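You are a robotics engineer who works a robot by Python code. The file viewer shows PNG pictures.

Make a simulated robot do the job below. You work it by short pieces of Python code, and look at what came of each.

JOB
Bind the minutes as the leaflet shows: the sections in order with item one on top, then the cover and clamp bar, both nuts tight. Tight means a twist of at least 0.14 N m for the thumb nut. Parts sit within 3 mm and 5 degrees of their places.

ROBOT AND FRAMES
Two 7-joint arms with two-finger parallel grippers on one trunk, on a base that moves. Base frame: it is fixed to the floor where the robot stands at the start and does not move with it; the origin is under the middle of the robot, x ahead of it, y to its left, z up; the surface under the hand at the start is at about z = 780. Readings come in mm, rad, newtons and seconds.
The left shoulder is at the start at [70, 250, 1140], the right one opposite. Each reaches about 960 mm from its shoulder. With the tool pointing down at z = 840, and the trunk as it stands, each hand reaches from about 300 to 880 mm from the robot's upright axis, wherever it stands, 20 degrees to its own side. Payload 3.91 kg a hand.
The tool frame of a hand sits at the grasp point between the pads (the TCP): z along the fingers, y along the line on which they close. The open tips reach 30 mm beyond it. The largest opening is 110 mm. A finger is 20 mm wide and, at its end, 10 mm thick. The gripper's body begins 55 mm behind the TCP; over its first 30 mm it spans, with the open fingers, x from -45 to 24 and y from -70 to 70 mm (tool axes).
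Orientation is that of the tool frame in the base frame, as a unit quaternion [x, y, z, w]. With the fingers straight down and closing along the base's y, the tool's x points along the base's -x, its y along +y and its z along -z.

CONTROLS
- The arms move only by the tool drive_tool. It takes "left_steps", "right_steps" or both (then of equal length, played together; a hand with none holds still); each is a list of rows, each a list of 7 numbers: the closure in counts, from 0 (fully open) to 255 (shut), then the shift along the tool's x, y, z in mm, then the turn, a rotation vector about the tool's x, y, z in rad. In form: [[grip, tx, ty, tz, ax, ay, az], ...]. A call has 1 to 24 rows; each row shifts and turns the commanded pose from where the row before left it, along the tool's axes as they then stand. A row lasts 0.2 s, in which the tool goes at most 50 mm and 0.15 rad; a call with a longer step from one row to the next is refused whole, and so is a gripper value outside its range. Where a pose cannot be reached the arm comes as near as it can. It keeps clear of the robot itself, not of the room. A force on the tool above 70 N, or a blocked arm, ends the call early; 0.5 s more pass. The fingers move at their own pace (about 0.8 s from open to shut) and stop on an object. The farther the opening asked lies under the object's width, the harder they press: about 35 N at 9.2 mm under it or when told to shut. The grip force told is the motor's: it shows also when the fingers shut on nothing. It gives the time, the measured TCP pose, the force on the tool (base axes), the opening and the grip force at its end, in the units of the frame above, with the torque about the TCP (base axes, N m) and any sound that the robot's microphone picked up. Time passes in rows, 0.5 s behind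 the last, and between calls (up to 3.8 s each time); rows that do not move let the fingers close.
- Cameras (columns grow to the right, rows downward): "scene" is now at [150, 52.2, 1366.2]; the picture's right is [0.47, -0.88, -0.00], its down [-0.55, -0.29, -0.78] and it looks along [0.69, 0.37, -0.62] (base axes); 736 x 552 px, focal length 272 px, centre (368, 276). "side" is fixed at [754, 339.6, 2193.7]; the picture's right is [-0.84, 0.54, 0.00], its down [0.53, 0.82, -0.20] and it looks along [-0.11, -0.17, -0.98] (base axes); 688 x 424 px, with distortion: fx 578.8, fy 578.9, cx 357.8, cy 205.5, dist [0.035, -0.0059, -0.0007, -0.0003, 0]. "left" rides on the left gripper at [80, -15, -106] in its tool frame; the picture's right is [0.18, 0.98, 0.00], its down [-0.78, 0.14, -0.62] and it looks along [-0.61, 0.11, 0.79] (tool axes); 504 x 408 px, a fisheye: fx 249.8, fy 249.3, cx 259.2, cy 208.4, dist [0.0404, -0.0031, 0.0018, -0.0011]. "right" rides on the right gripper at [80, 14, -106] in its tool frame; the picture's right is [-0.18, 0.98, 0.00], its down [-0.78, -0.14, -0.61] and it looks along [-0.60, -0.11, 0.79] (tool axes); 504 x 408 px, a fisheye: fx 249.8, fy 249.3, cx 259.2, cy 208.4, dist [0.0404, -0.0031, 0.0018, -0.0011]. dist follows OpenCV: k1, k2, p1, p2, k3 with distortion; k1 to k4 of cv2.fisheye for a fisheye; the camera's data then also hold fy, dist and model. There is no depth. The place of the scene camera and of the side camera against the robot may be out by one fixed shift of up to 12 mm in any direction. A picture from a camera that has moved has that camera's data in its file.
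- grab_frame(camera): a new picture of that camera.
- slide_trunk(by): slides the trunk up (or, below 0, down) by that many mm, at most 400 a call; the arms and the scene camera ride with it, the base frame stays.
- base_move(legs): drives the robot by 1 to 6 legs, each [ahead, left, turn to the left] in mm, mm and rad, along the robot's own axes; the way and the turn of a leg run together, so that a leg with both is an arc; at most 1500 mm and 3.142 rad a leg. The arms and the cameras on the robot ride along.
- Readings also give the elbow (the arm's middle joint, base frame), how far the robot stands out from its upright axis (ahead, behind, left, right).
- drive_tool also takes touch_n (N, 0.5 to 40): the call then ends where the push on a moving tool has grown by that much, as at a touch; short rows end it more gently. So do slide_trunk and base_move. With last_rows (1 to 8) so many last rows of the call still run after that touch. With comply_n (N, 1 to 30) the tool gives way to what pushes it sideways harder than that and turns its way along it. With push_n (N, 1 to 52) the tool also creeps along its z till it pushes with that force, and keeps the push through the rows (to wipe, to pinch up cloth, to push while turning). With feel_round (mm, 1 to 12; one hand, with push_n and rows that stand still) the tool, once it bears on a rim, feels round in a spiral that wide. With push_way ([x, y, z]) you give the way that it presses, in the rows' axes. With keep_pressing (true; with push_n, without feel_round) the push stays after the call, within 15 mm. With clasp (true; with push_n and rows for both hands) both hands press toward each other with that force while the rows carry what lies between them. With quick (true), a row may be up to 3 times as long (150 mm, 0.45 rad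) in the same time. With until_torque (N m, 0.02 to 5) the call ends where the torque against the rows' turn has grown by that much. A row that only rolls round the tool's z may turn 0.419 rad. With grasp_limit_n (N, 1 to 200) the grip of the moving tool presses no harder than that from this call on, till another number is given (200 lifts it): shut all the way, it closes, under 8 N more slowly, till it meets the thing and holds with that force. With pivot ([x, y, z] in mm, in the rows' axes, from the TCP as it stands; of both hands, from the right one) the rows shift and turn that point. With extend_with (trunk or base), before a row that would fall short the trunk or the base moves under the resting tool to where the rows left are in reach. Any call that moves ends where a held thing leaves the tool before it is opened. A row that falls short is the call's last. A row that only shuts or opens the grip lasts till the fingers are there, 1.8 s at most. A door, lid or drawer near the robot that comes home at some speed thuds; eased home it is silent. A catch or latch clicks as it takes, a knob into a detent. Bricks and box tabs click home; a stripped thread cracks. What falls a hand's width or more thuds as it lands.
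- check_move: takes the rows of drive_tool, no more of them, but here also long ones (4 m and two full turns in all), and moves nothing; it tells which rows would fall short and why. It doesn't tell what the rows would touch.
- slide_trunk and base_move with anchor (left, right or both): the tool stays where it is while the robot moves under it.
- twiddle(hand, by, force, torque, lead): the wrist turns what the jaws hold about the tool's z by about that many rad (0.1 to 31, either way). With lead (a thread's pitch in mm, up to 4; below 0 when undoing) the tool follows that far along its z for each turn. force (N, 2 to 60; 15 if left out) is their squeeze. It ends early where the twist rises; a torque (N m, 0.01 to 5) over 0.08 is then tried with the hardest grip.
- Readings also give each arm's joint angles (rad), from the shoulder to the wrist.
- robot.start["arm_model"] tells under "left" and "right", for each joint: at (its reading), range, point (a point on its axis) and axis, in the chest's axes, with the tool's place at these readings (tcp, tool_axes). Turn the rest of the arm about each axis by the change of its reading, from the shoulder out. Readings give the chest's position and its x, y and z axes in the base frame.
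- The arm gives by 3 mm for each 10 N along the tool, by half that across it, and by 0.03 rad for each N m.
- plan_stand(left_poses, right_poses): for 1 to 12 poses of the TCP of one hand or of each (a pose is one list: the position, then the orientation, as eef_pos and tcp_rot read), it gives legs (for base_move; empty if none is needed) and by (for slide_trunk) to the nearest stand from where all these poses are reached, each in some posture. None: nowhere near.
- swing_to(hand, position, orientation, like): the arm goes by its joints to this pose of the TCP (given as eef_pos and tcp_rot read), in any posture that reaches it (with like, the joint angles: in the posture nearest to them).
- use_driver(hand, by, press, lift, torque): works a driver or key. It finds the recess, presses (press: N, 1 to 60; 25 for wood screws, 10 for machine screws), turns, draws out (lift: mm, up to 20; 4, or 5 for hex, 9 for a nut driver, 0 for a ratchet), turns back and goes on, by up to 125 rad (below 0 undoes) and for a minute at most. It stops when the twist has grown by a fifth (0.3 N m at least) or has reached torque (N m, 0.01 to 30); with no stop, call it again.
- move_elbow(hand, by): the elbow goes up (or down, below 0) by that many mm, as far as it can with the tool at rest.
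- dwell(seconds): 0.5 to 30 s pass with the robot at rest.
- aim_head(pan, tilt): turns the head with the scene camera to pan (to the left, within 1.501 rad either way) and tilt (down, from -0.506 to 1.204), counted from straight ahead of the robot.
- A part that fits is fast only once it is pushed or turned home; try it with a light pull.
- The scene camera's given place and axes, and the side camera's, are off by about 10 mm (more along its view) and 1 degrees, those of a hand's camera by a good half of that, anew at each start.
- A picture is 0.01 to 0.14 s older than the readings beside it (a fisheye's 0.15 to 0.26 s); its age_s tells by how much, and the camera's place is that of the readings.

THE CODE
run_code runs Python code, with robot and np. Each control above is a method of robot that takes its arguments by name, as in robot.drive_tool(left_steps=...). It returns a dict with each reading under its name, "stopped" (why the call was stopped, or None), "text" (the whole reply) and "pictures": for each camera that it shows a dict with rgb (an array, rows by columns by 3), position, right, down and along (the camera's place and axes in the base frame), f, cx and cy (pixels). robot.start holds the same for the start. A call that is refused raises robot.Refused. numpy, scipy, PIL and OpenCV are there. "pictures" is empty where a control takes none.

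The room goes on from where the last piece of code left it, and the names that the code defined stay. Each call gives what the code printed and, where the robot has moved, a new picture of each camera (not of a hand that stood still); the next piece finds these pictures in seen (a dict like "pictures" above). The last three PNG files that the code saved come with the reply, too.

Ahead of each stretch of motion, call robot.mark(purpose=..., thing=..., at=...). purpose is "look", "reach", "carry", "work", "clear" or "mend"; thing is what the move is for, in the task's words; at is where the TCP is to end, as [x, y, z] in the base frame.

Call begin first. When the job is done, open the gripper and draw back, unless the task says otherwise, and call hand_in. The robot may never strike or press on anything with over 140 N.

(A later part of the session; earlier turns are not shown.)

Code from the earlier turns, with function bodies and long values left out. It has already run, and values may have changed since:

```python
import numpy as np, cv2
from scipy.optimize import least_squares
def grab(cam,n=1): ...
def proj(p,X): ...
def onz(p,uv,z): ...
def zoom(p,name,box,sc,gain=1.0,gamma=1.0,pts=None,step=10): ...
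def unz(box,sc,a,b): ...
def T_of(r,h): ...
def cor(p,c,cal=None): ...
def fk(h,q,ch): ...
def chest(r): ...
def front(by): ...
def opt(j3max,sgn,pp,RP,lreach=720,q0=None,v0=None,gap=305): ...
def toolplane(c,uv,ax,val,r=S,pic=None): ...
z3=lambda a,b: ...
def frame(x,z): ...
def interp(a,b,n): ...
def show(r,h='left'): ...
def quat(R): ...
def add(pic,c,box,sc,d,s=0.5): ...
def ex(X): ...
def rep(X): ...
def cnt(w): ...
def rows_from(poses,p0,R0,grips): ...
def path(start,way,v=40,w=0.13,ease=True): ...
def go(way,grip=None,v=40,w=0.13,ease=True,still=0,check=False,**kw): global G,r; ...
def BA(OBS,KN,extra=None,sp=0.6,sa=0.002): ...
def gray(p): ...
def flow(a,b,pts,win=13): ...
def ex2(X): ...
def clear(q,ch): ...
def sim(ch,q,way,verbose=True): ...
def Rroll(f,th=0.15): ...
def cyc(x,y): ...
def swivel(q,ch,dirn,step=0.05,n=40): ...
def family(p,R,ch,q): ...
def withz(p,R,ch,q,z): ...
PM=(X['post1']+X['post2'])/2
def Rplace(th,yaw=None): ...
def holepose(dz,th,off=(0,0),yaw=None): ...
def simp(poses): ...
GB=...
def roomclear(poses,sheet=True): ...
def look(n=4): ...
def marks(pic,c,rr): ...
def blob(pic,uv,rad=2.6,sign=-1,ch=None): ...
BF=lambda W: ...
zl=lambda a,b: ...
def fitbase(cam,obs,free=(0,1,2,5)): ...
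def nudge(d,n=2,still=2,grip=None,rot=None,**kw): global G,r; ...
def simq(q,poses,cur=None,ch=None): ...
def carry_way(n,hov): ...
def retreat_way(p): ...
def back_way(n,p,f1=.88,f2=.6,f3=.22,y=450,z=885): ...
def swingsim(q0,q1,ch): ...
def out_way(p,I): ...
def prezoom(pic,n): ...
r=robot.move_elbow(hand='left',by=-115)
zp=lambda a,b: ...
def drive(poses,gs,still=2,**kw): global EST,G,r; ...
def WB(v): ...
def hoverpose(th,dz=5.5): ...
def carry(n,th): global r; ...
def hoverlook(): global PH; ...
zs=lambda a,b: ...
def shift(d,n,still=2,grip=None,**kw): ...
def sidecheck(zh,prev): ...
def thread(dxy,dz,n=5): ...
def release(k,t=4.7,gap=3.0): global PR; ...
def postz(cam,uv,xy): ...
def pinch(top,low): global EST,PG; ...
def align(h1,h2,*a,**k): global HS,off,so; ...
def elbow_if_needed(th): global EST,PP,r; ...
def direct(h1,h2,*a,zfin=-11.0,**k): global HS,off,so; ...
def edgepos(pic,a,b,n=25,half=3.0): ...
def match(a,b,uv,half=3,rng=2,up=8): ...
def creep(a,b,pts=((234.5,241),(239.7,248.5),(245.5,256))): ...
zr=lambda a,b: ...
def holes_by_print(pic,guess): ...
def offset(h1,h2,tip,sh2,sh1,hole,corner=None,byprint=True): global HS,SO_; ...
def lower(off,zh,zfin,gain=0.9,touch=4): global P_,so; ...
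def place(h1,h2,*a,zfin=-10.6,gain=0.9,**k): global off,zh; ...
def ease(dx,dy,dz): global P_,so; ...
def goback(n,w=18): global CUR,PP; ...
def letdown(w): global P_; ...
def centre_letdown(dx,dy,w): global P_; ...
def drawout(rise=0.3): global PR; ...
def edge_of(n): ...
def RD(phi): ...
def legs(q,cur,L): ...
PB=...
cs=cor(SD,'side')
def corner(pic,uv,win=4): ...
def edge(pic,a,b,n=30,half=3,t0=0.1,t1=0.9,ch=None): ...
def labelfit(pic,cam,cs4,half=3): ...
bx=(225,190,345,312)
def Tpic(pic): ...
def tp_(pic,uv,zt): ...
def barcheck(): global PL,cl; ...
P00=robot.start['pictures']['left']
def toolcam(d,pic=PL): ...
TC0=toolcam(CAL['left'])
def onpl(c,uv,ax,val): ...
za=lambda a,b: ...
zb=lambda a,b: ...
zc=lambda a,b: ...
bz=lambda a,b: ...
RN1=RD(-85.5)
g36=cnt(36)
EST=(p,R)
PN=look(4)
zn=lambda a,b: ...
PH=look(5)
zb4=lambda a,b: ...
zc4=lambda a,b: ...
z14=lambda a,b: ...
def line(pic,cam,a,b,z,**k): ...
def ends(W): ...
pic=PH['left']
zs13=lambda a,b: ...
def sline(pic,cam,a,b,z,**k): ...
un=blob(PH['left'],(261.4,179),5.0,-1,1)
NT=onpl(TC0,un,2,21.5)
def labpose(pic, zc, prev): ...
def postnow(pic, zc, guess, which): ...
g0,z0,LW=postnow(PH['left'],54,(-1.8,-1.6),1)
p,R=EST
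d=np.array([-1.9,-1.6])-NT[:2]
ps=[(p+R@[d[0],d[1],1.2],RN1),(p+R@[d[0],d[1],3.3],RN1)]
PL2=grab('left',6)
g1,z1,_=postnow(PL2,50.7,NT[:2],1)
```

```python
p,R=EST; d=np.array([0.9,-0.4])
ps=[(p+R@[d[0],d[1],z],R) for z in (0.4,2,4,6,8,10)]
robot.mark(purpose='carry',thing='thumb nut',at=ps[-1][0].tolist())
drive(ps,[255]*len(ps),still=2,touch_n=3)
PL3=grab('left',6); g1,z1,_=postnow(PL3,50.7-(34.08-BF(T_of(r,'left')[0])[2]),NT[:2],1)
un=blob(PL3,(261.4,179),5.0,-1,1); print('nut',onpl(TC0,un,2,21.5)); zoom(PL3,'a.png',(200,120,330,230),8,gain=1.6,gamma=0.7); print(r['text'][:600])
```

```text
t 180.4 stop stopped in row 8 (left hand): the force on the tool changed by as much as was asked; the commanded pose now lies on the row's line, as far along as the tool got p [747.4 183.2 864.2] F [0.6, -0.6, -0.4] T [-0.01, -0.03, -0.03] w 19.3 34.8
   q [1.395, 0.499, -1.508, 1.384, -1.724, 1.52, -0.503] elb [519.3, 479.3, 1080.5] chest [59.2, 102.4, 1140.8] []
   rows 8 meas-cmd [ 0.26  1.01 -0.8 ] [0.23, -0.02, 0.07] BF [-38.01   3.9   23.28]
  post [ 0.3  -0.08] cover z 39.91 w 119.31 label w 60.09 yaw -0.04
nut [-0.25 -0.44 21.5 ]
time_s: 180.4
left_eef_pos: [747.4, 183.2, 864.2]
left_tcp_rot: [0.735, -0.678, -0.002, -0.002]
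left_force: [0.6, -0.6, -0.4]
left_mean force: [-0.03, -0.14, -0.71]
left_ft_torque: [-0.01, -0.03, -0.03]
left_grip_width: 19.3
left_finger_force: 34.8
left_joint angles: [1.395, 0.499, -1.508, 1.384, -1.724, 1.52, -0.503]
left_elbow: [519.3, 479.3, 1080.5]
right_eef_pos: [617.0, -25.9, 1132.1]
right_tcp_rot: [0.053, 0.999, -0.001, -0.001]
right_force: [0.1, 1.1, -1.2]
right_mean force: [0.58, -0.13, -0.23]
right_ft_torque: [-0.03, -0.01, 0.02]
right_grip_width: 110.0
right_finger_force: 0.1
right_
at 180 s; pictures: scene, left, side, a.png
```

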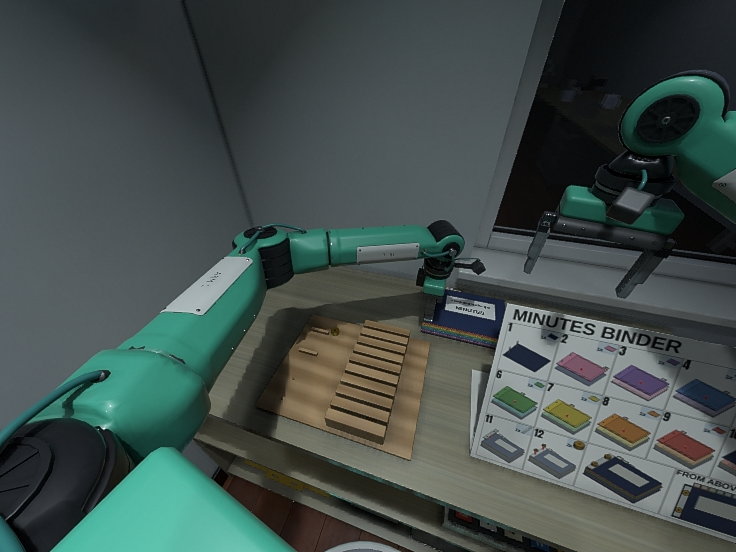

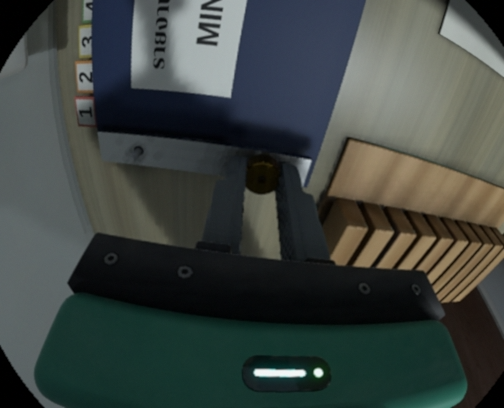

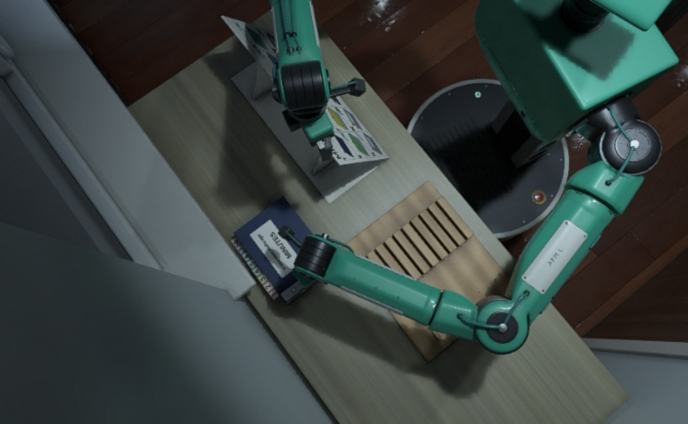

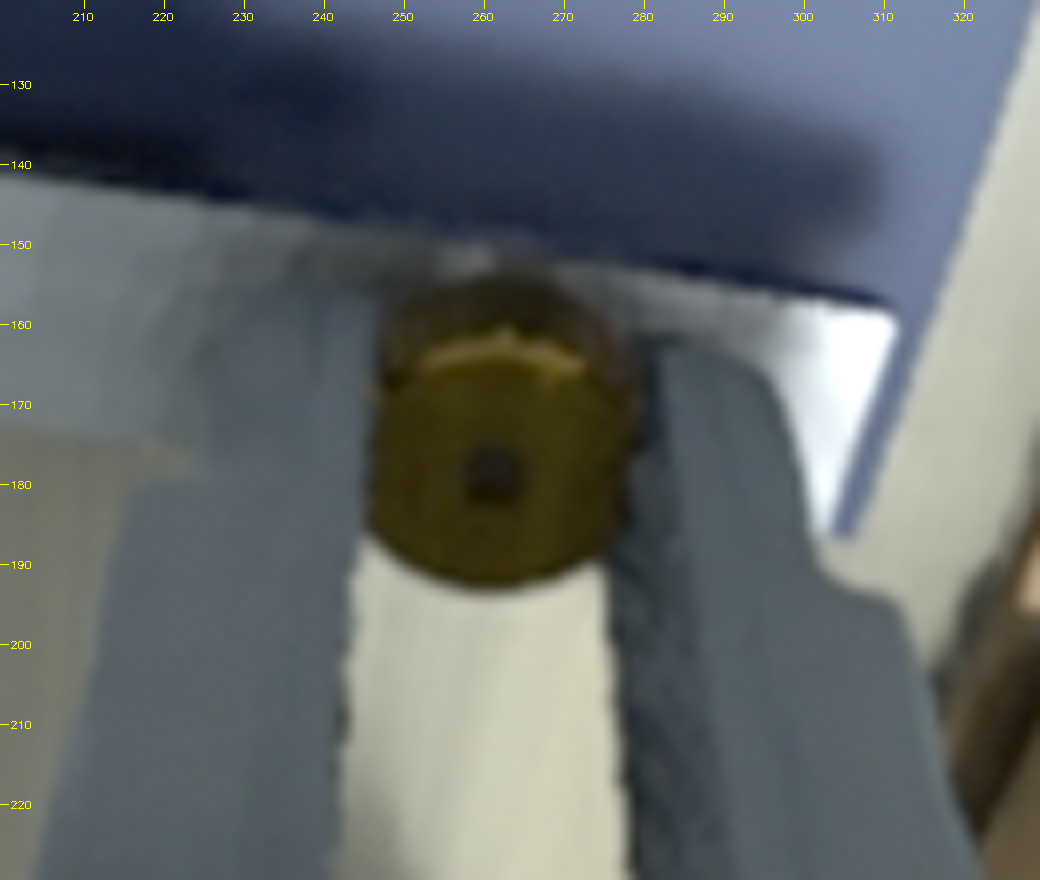

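```python
p,R=EST
robot.mark(purpose='work',thing='thumb nut',at=(p-[0,0,3]).tolist())
r=robot.twiddle(hand='left',by=25,force=15,torque=0.2,lead=0.8); print(r['text'])
EST=T_of(r,'left'); G=cnt(r['left_grip_width']); print(BF(EST[0]),np.degrees(np.arctan2(EST[1][1,0],EST[1][0,0])))
PT=look(5); zoom(PT['left'],'a.png',(200,120,330,230),8,gain=1.6,gamma=0.7)
```

```text
time_s: 243.8
left_eef_pos: [746.0, 182.5, 859.9]
left_tcp_rot: [0.223, 0.975, -0.003, 0.004]
left_force: [-0.2, -0.4, 0.2]
left_mean force: [0.21, 0.12, -0.19]
left_ft_torque: [-0.02, -0.02, 0.03]
left_grip_width: 31.8
left_finger_force: 0.0
left_joint angles: [1.403, 0.503, -1.534, 1.388, -1.712, 1.487, -2.602]
left_elbow: [518.8, 480.8, 1083.3]
right_eef_pos: [616.9, -25.9, 1132.1]
right_tcp_rot: [0.053, 0.999, -0.001, -0.001]
right_force: [0.0, 0.0, 0.0]
right_mean force: [0.06, -0.11, -0.08]
right_ft_torque: [0.0, 0.01, -0.01]
right_grip_width: 110.0
right_finger_force: 0.0
right_joint angles: [1.616, 0.377, -1.143, 1.616, 1.635, -2.012, 1.262]
right_elbow: [461.3, -321.0, 1167.3]
trunk travel left (down, up): [-576.0, 364.0]
robot x, y, heading: [55.9, 99.9, -0.101]
stands out: [734.0, 290.0, 500.0, 460.0]
chest position: [59.2, 102.5, 1140.8]
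chest axes: [[0.9945, -0.1045, -0.0047], [0.1045, 0.9945, -0.0003], [0.0047, -0.0002, 1.0]]
head pan, tilt: [0.487, 0.667]
fingers rolled: 20.944
strokes: 8
[-39.46   3.31  18.98] 154.23510473381168
at 244 s; pictures: scene, left, side, a.png
```

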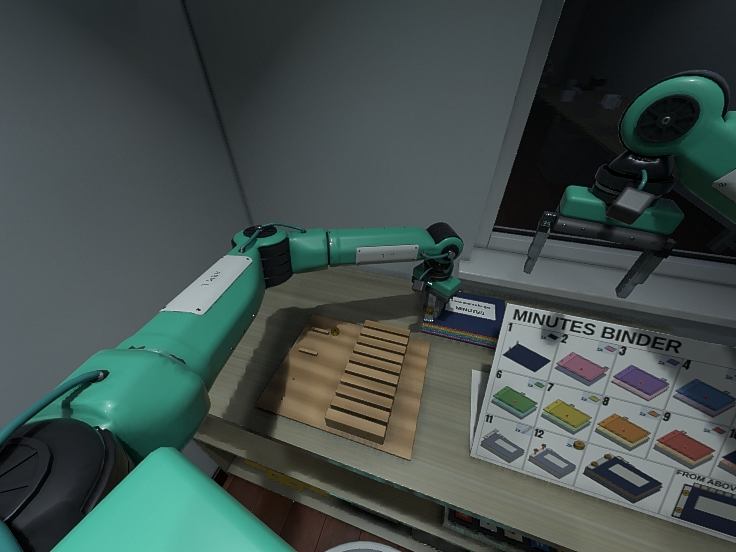

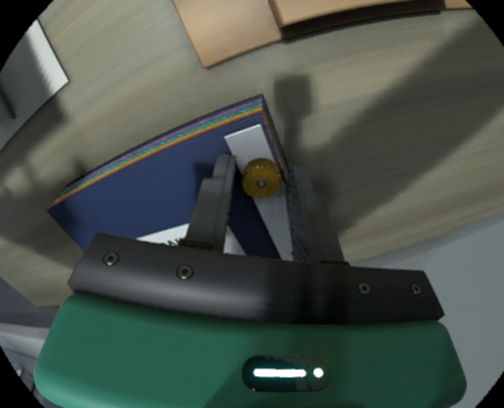

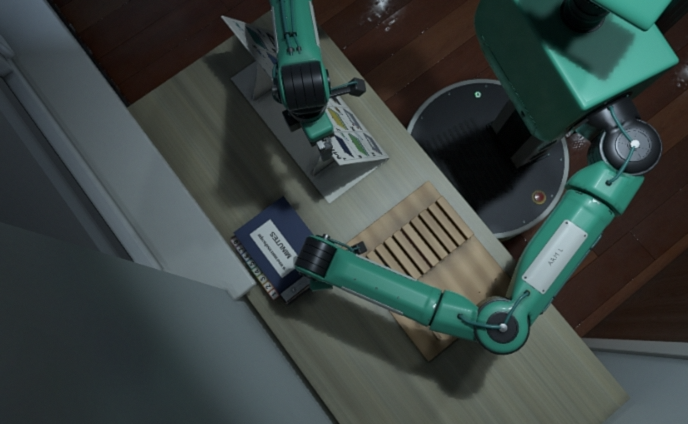

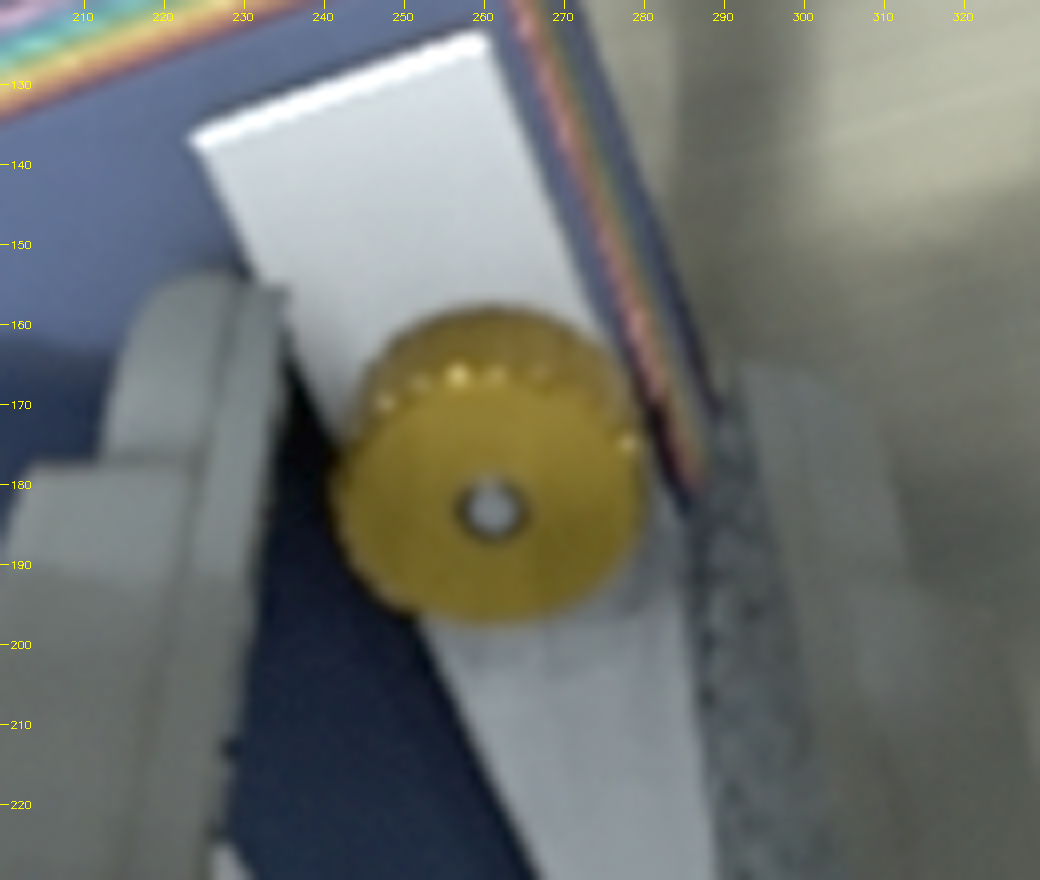

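```python
print({k:v for k,v in r.items() if not k.startswith(('left','right','text','chest'))})
pic=PT['left']; print(BF(Tpic(pic)[0]))
def circ(pic,cam,c,rad,z,angs,half=2.5,ch=None):
    im=pic['rgb'].astype(np.float32); im=im.mean(2) if ch is None else im@np.array(ch,np.float32); out=[]
    for a in angs:
        s=np.arange(-half,half+.01,0.1); P=np.array([[c[0]+(rad+t)*np.cos(a),c[1]+(rad+t)*np.sin(a),z] for t in s]); U=proj(cam,P)
        v=cv2.remap(im,U[None,:,0].astype(np.float32),U[None,:,1].astype(np.float32),cv2.INTER_CUBIC)[0]
        g=np.abs(np.gradient(v)); g=np.clip(g-0.5*g.max(),0,None); t=(g*s).sum()/g.sum(); out.append([c[0]+(rad+t)*np.cos(a),c[1]+(rad+t)*np.sin(a)])
    W=np.array(out); o=least_squares(lambda x:np.linalg.norm(W-x[:2],axis=1)-x[2],[c[0],c[1],rad],loss='soft_l1',f_scale=0.15); return o.x,np.abs(o.fun).mean().round(2)
an=np.radians(np.arange(80,281,5))
print('before pick',circ(PN['left'],TC0,(-2.9,-1),11.3,22,an,ch=[.5,.5,-1]))
for z in(18,20,22):
    c=onpl(TC0,zn(492,510),2,z); print(z,c,circ(pic,TC0,c,11.3,z,an,ch=[.5,.5,-1]))
for zb_ in(30,31,32,33):
    e=line(pic,TC0,zn(200,148),zn(487,50),zb_,half=2); a=line(pic,TC0,zn(195,145),zn(260,285),zb_); a2=line(pic,TC0,zn(425,640),zn(540,875),zb_); b=line(pic,TC0,zn(490,50),zn(605,320),zb_)
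    A=np.vstack([a,a2]); m=A.mean(0); d=np.linalg.svd(A-m)[2][0]; d*=np.sign(d[0]); n=np.array([-d[1],d[0]])
    w=(b@n).mean()-m@n; print(zb_,'width',w.round(2),'hole',d*((e@d).mean()-29.6)+n*(m@n+w/2))
zoom(pic,'a.png',(30,60,330,270),4,gain=1.3,gamma=0.7); zoom(PT['right'],'b.png',(360,110,440,200),12,gamma=0.7); zoom(grab('scene',8),'c.png',(410,290,460,340),20,gamma=0.7)
```

```text
{'stopped': None, 'time_s': 243.8, 'trunk travel left (down, up)': [-576.0, 364.0], 'robot x, y, heading': [55.9, 99.9, -0.101], 'stands out': [734.0, 290.0, 500.0, 460.0], 'head pan, tilt': [0.487, 0.667], 'fingers rolled': 20.944, 'strokes': 8, 'pictures': {}}
[-39.23   3.06  18.33]
before pick (array([-1.82, -1.35, 11.25]), np.float64(0.14))
18 [-0.6  -0.51 18.  ] (array([-0.04, -0.79, 10.87]), np.float64(0.09))
20 [-1.88 -0.26 20.  ] (array([-1.31, -0.54, 11.05]), np.float64(0.09))
22 [-3.15  0.   22.  ] (array([-2.57, -0.29, 11.24]), np.float64(0.1))
30 width 21.68 hole [-1.45 -0.95]
31 width 21.85 hole [-1.84 -0.95]
32 width 22.01 hole [-2.23 -0.94]
33 width 22.18 hole [-2.62 -0.94]
at 244 s; pictures: a.png, b.png, c.png
```

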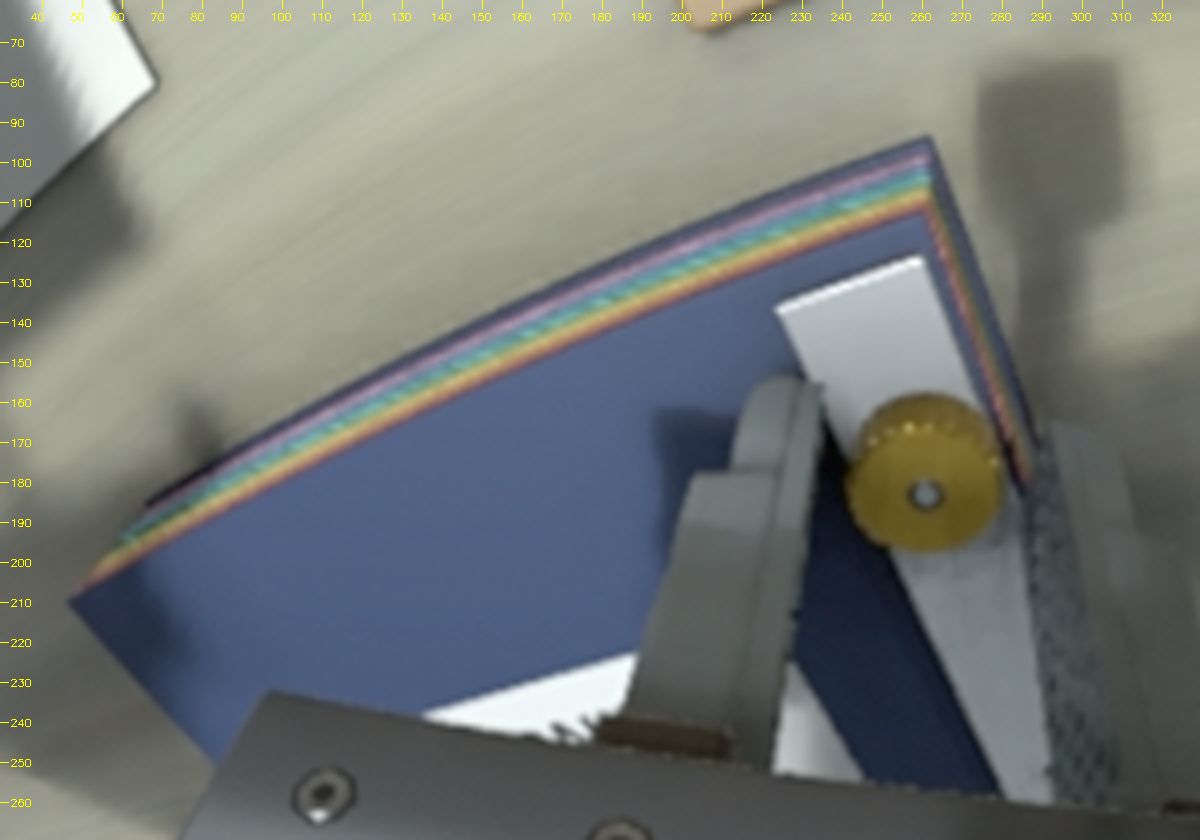

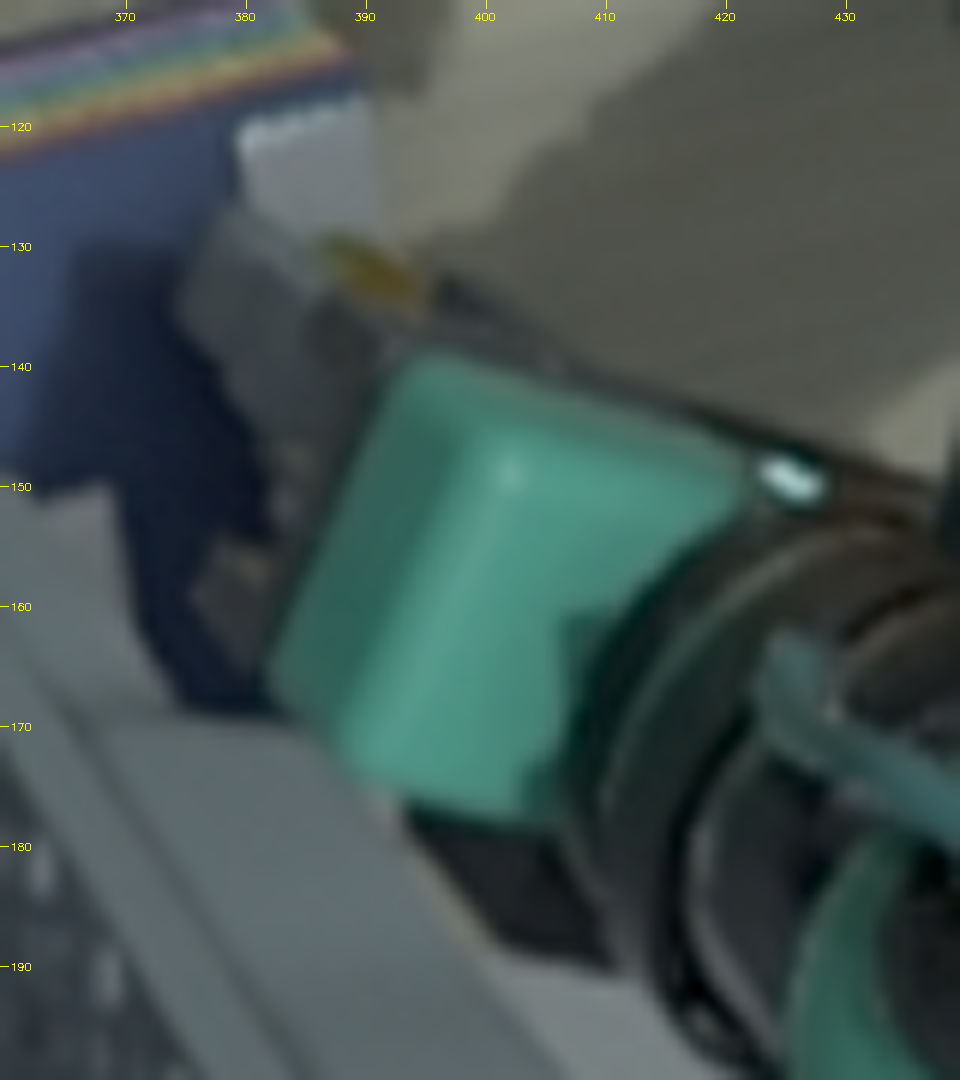

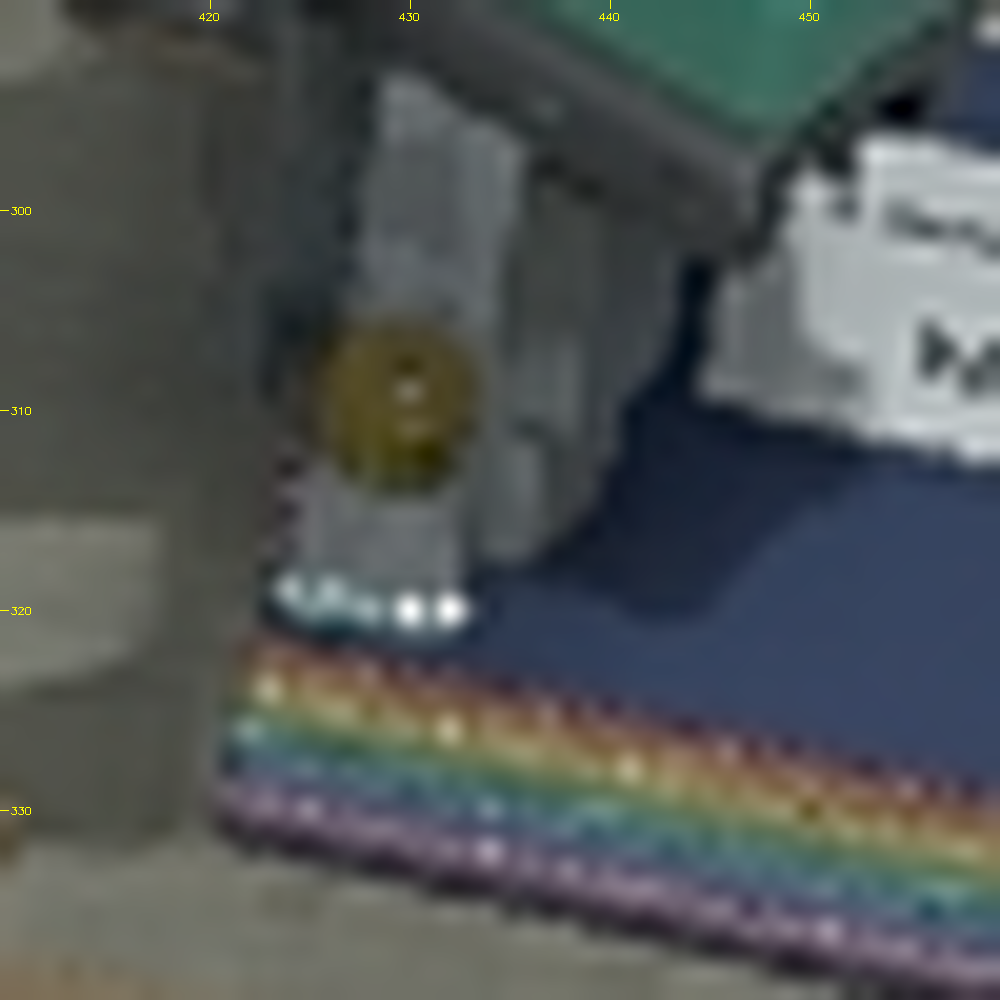

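```python
def binder(pic):
    c=cor(pic,'side'); out=[]
    for a,b in(((-14.8,-100),(-14.8,-165)),((46.2,-60),(46.2,-165)),((-10,-168.6),(42,-168.6)),((-74.7,-60),(-74.7,-185))):
        ua,ub=[proj(c,WB([x,y,-16.7]))[0] for x,y in(a,b)]
        out.append(np.round(np.array(ends(sline(pic,c,ua,ub,-16.7,half=2.5,t0=0,t1=1)))[:,0 if a[0]==b[0] else 1],2).tolist())
    return out
print(binder(PN['side'])); print(binder(PT['side']))
zoom(PT['side'],'a.png',(225,190,345,312),7,gamma=0.8)
```

```text
[[-14.85, -14.87], [46.23, 46.13], [-168.59, -168.65], [-73.99, -74.42]]
[[-15.07, -15.05], [45.94, 45.96], [-168.81, -168.89], [-74.02, -74.86]]
at 244 s; pictures: a.png
```

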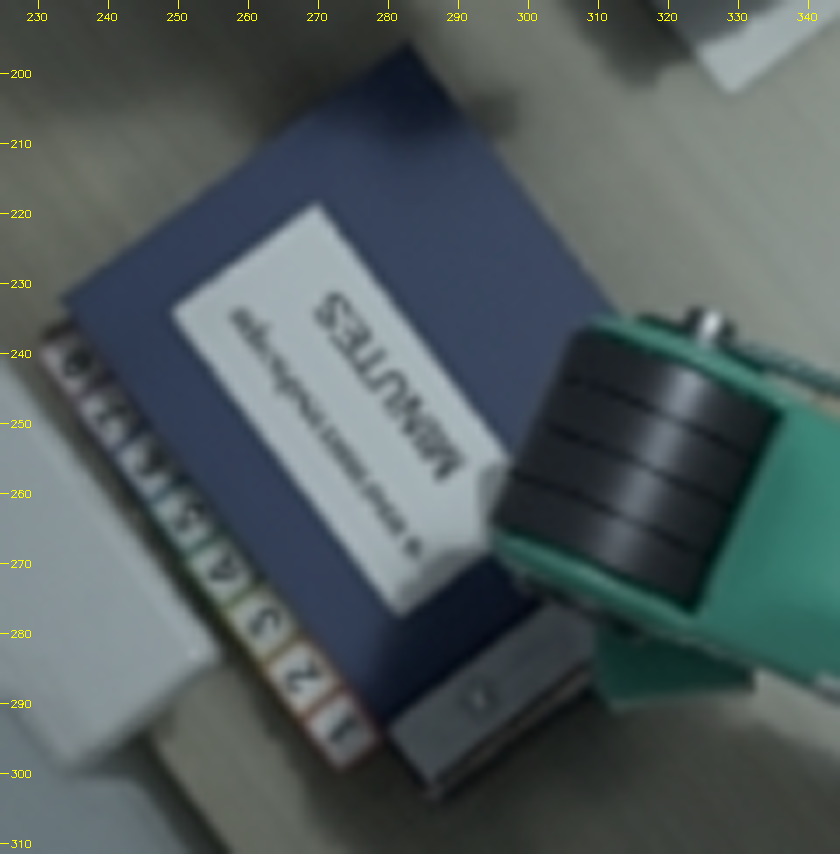

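```python
p,R=EST
robot.mark(purpose='work',thing='thumb nut',at=(p-[0,0,1]).tolist())
r=robot.twiddle(hand='left',by=10.4,force=15,torque=0.2,lead=0.8); print({k:v for k,v in r.items() if not k.startswith(('right','text','chest'))})
EST=T_of(r,'left'); G=cnt(r['left_grip_width']); print(BF(EST[0]),np.degrees(np.arctan2(EST[1][1,0],EST[1][0,0])))
PT2=look(5); zoom(PT2['left'],'a.png',(200,120,330,230),8,gain=1.6,gamma=0.7); print(binder(PT2['side']),BF(Tpic(PT2['left'])[0]))
```

```text
{'stopped': 'the twist at the wrist rose to the torque asked for', 'time_s': 276.2, 'left_eef_pos': [747.7, 182.7, 858.5], 'left_tcp_rot': [0.886, -0.463, 0.004, 0.003], 'left_force': [0.9, 0.3, -0.2], 'left_mean force': [0.22, -0.35, 0.12], 'left_ft_torque': [0.0, -0.01, 0.02], 'left_grip_width': 31.7, 'left_finger_force': 0.1, 'left_joint angles': [1.321, 0.494, -1.403, 1.382, -1.794, 1.564, 0.009], 'left_elbow': [516.3, 479.6, 1054.5], 'trunk travel left (down, up)': [-576.0, 364.0], 'robot x, y, heading': [55.9, 99.9, -0.101], 'stands out': [770.0, 290.0, 502.0, 460.0], 'head pan, tilt': [0.487, 0.667], 'fingers rolled': 3.578, 'strokes': 4, 'pictures': {}}
[-37.75   3.38  17.58] -55.18028286589384
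[[-15.1, -15.23], [45.77, 45.81], [-168.99, -169.09], [-74.45, -75.04]] [-38.86   2.38  18.61]
at 276 s; pictures: scene, left, side, a.png
```

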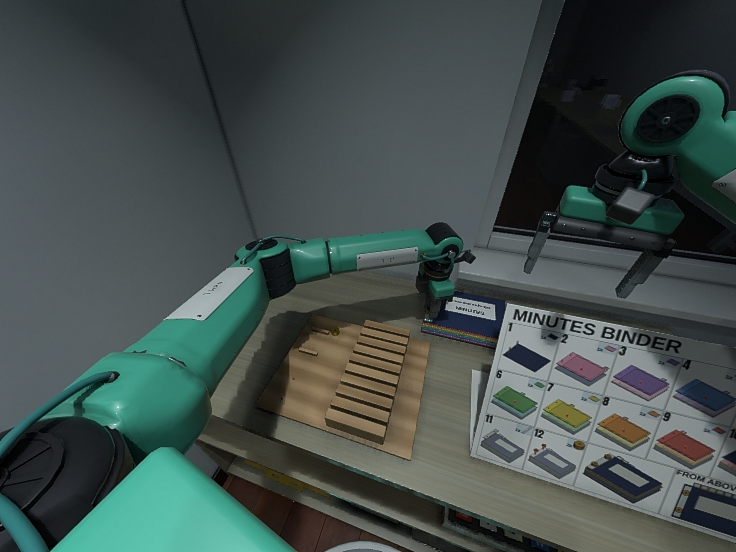

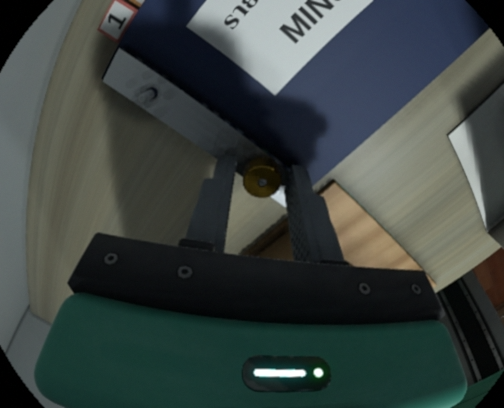

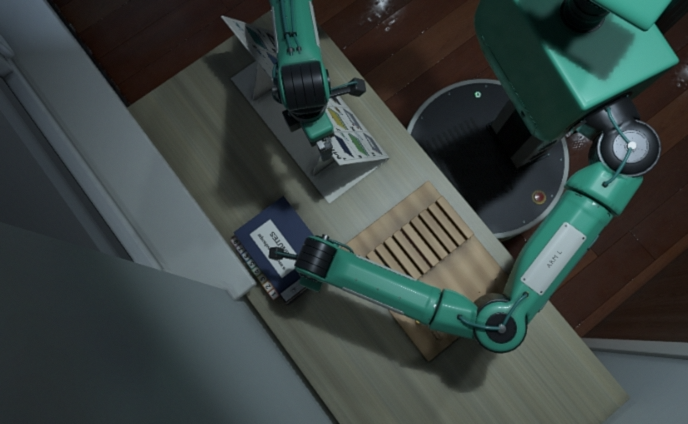

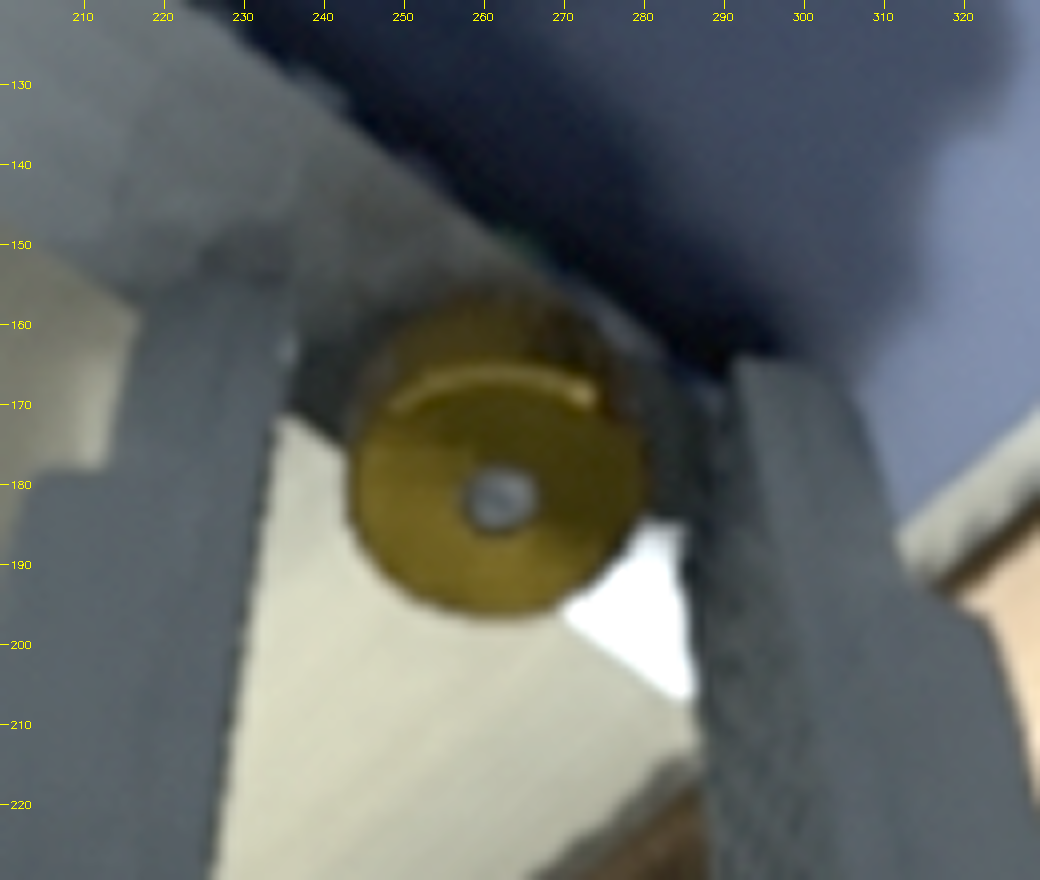

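```python
np.set_printoptions(precision=1,suppress=True)
cs2=cor(PT2['side'],'side'); p,R=Tpic(PT2['left'])
print(GB.min(0),GB.max(0))
grid=[proj(cs2,p+R@[x,y,-112])[0] for x in(60,80,100,120) for y in(-40,-20,0,20)]
zoom(PT2['side'],'a.png',(255,230,315,280),16,gain=1.5,gamma=0.7,pts=grid)
S2=grab('scene',8); csn=cor(S2,'scene')
grid=[proj(csn,p+R@[x,-15,z])[0] for x in(60,80,100,120) for z in(-90,-110,-130)]
zoom(S2,'b.png',(410,200,540,330),8,gain=1.5,gamma=0.7,pts=grid)
zoom(PT2['side'],'c.png',(150,220,330,400),5,gain=1.3,gamma=0.8)
```

```text
[ -45  -55 -135] [110  55  30]
at 276 s; pictures: a.png, b.png, c.png
```

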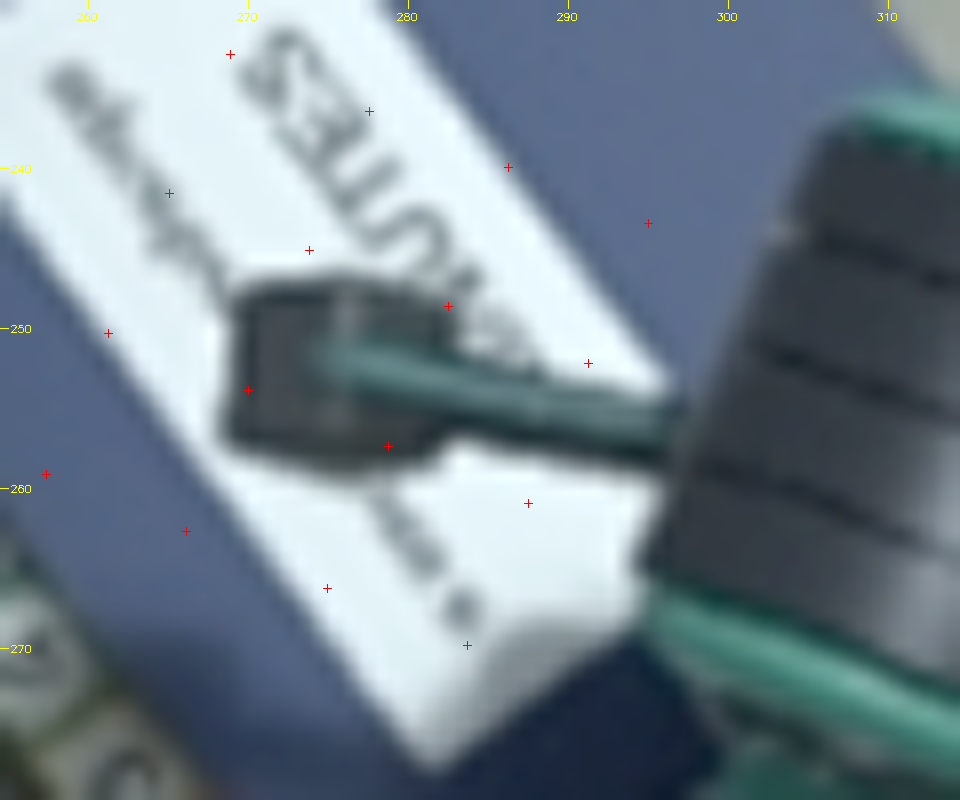

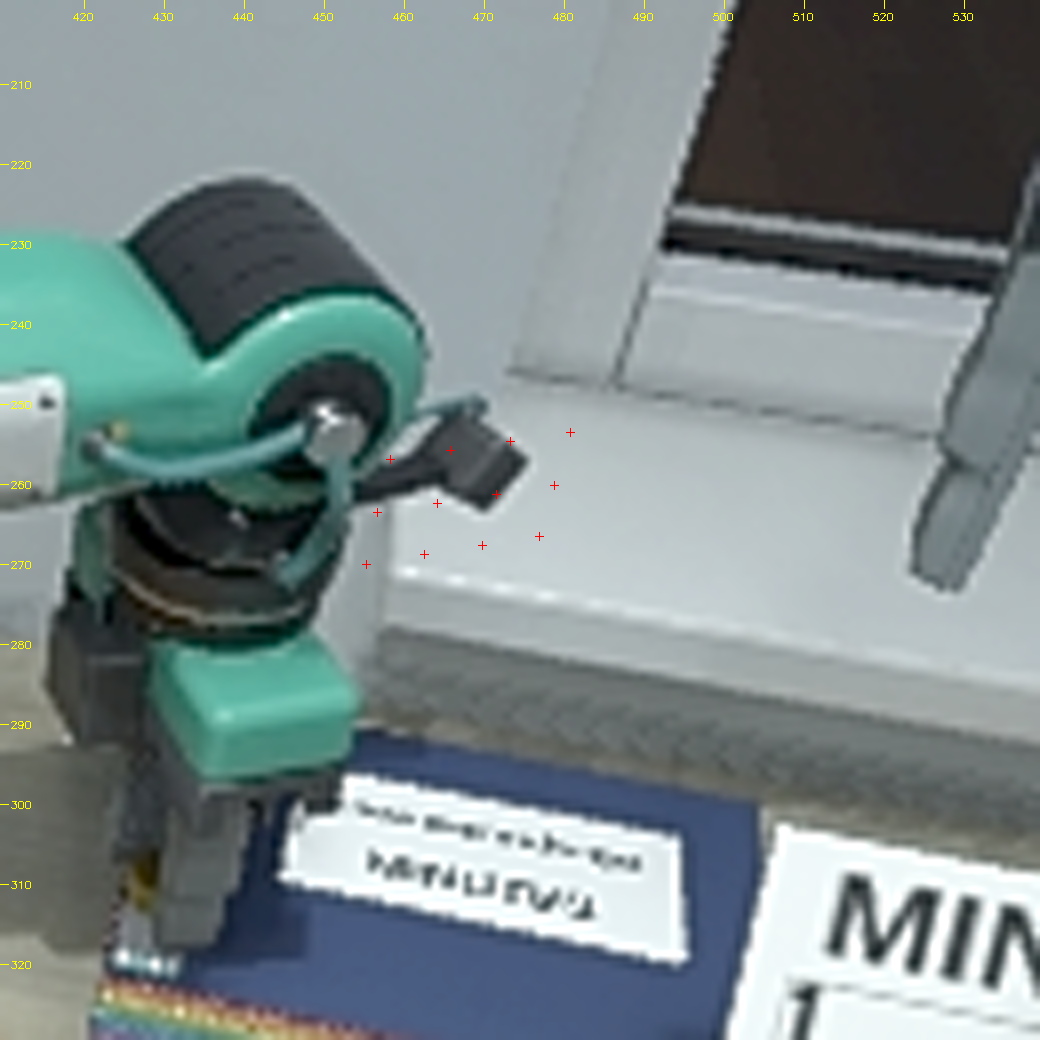

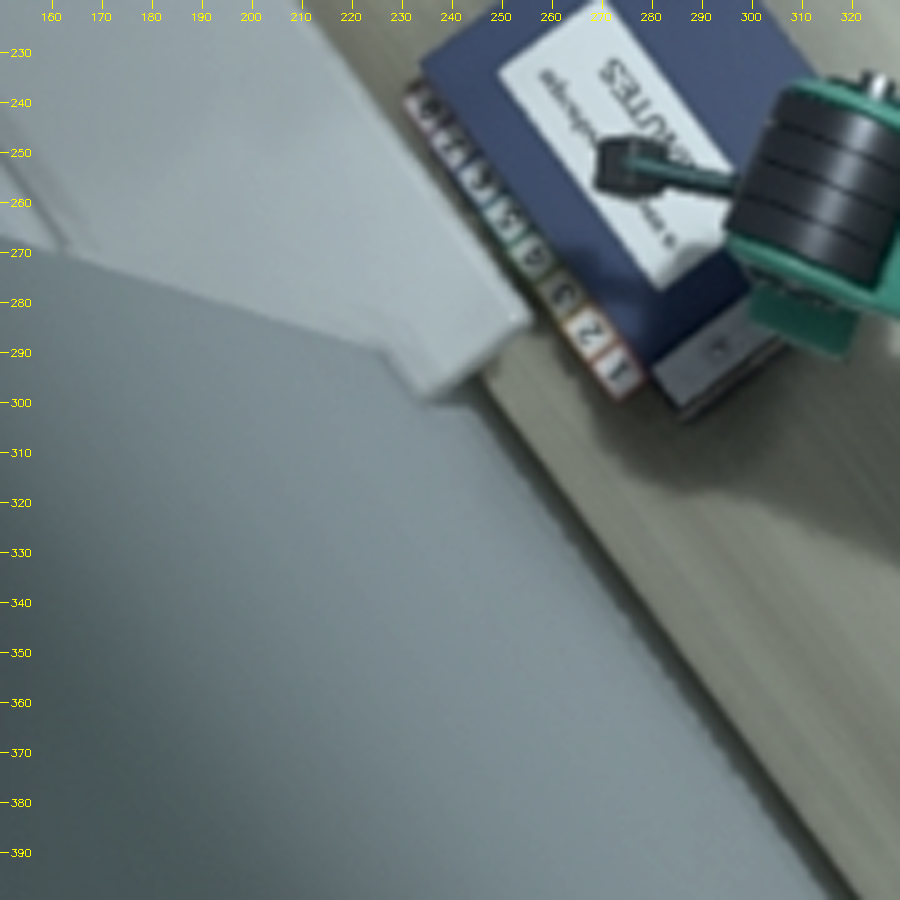

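```python
p,R=Tpic(PT2['left']); z16=lambda a,b:unz((255,230,315,280),16,a,b)
print('housing',[R.T@(onz(cs2,z16(*u),p[2]+115)-p) for u in((232,295),(220,440),(345,270),(340,487))])
z5=lambda a,b:unz((150,220,330,400),5,a,b)
for u,z in(((422,400),870),((385,352),875),((535,322),870),((470,400),782),((830,897),782),((860,897),782)):
    W=onz(cs2,z5(*u),z); print(u,W,BF(W))
N2=np.array([614.1-0.8,403.6+1.3,798.6])
q0=np.array(r['left_joint angles']); cur=fk('left',q0,chest(r))[:2]
q=legs(q0,cur,[('nut2',[(cur[0]+[-2,2,28],cur[1]),((660,330,885),RD(-75)),((614,403,850),RN1),((614,404,821),RN1)]),('p2',[((616,401,850),RN1),((660,360,884),RN1),((790,222,890),RN1),((825,188,878),RN1)]),('dn',[((825,188,862),RN1)])])
for ph in(-55,-45,-40):
    qq=simq(q,path((np.array([825.,188,862]),RN1),[((825,188,862),RD(ph))])); print(ph,qq[6].round(2))
```

```text
housing [array([ 106.6,   -9.4, -113.8]), array([ 100.4,  -27.5, -114. ]), array([  94.2,   -0.8, -113.9]), array([  83.3,  -27.3, -114.2])]
(422, 400) [946.2 137.4 870. ] [156.6 -57.4  29.1]
(385, 352) [948.4 110.7 875. ] [156.7 -84.1  34.1]
(535, 322) [886.1 135.4 870. ] [ 96.5 -54.6  29.1]
(470, 400) [939.7 136.9 782. ] [150.  -57.4 -58.9]
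(830, 897) [917.4 423.  782. ] [150.3 229.6 -58.9]
(860, 897) [905.9 430.6 782. ] [139.4 238.1 -58.9]
nut2 10
   q [1.18, 1.12, -1.44, 1.89, -1.8, 1.42, -0.61] elbow [ 366.  673. 1071.] clear [ 40. 189.  83.] max dq 0.12
p2 9
   q [1.39, 0.35, -1.41, 1.0, -1.76, 1.56, -0.76] elbow [ 538.  422. 1077.] clear [ 47. 197.  84.] max dq 0.18
dn 2
   q [1.37, 0.35, -1.42, 0.99, -1.77, 1.54, -0.76] elbow [ 537.  420. 1069.] clear [ 84. 230. 350.] max dq 0.01
   q [1.36, 0.35, -1.4, 0.99, -1.79, 1.55, -0.23] elbow [ 536.  420. 1065.] clear [ 82. 228. 351.] max dq 0.11
-55 -0.23
   q [1.36, 0.35, -1.39, 0.99, -1.8, 1.55, -0.06] elbow [ 536.  420. 1064.] clear [ 81. 227. 351.] max dq 0.12
-45 -0.06
   q [1.36, 0.34, -1.38, 0.99, -1.8, 1.55, 0.03] elbow [ 536.  420. 1063.] clear [ 80. 226. 351.] max dq 0.11
-40 0.03
at 276 s; pictures: none, as the robot has not moved
```

```python
p,R=EST; goal=np.array([613.6,404.0,820.3])
way=[(p+[-1,1,22],R),((715,235,890),RD(-62)),((640,360,878),RD(-80)),(goal+[1,-1,26],RN1),(goal,RN1)]
ps=path(EST,way,v=42,w=0.14); print(len(ps)); q=simp(ps); print([a.round().tolist() for a,b in ps])
robot.mark(purpose='reach',thing='thumb nut',at=goal.tolist())
drive(ps,[g36]*len(ps),still=2)
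PN3=look(4); zoom(PN3['left'],'a.png',(200,120,330,230),8,gain=1.4,gamma=0.7); zoom(PN3['side'],'b.png',(270,240,345,312),13,gamma=0.9)
print(Tpic(PN3['left'])[0],EST[0])
```

```text
9
end q [1.19, 1.12, -1.44, 1.91, -1.8, 1.42, -0.6] elbow [ 364.  674. 1072.] clear rack/table/wall [ 41. 191.  82.]
[[747.0, 184.0, 880.0], [729.0, 213.0, 889.0], [706.0, 250.0, 890.0], [685.0, 285.0, 888.0], [664.0, 319.0, 885.0], [645.0, 352.0, 880.0], [624.0, 387.0, 866.0], [614.0, 404.0, 837.0], [614.0, 404.0, 820.0]]
t 279.4 stop None p [609.9 403.9 819.3] F [-0.2, -0.2, 0.1] T [0.01, -0.02, -0.02] w 35.4 0.1
   q [1.164, 1.122, -1.414, 1.909, -1.812, 1.426, -0.595] elb [362.4, 675.7, 1069.3] chest [58.9, 104.2, 1140.6] []
   rows 11 meas-cmd [-3.7 -0.1 -1. ] [0.01, -0.16, 0.12] BF [-157.8  234.7  -21.6]
[609.6 402.6 818.9] [612.1 404.  819.9]
at 279 s; pictures: scene, left, side, a.png, b.png
```

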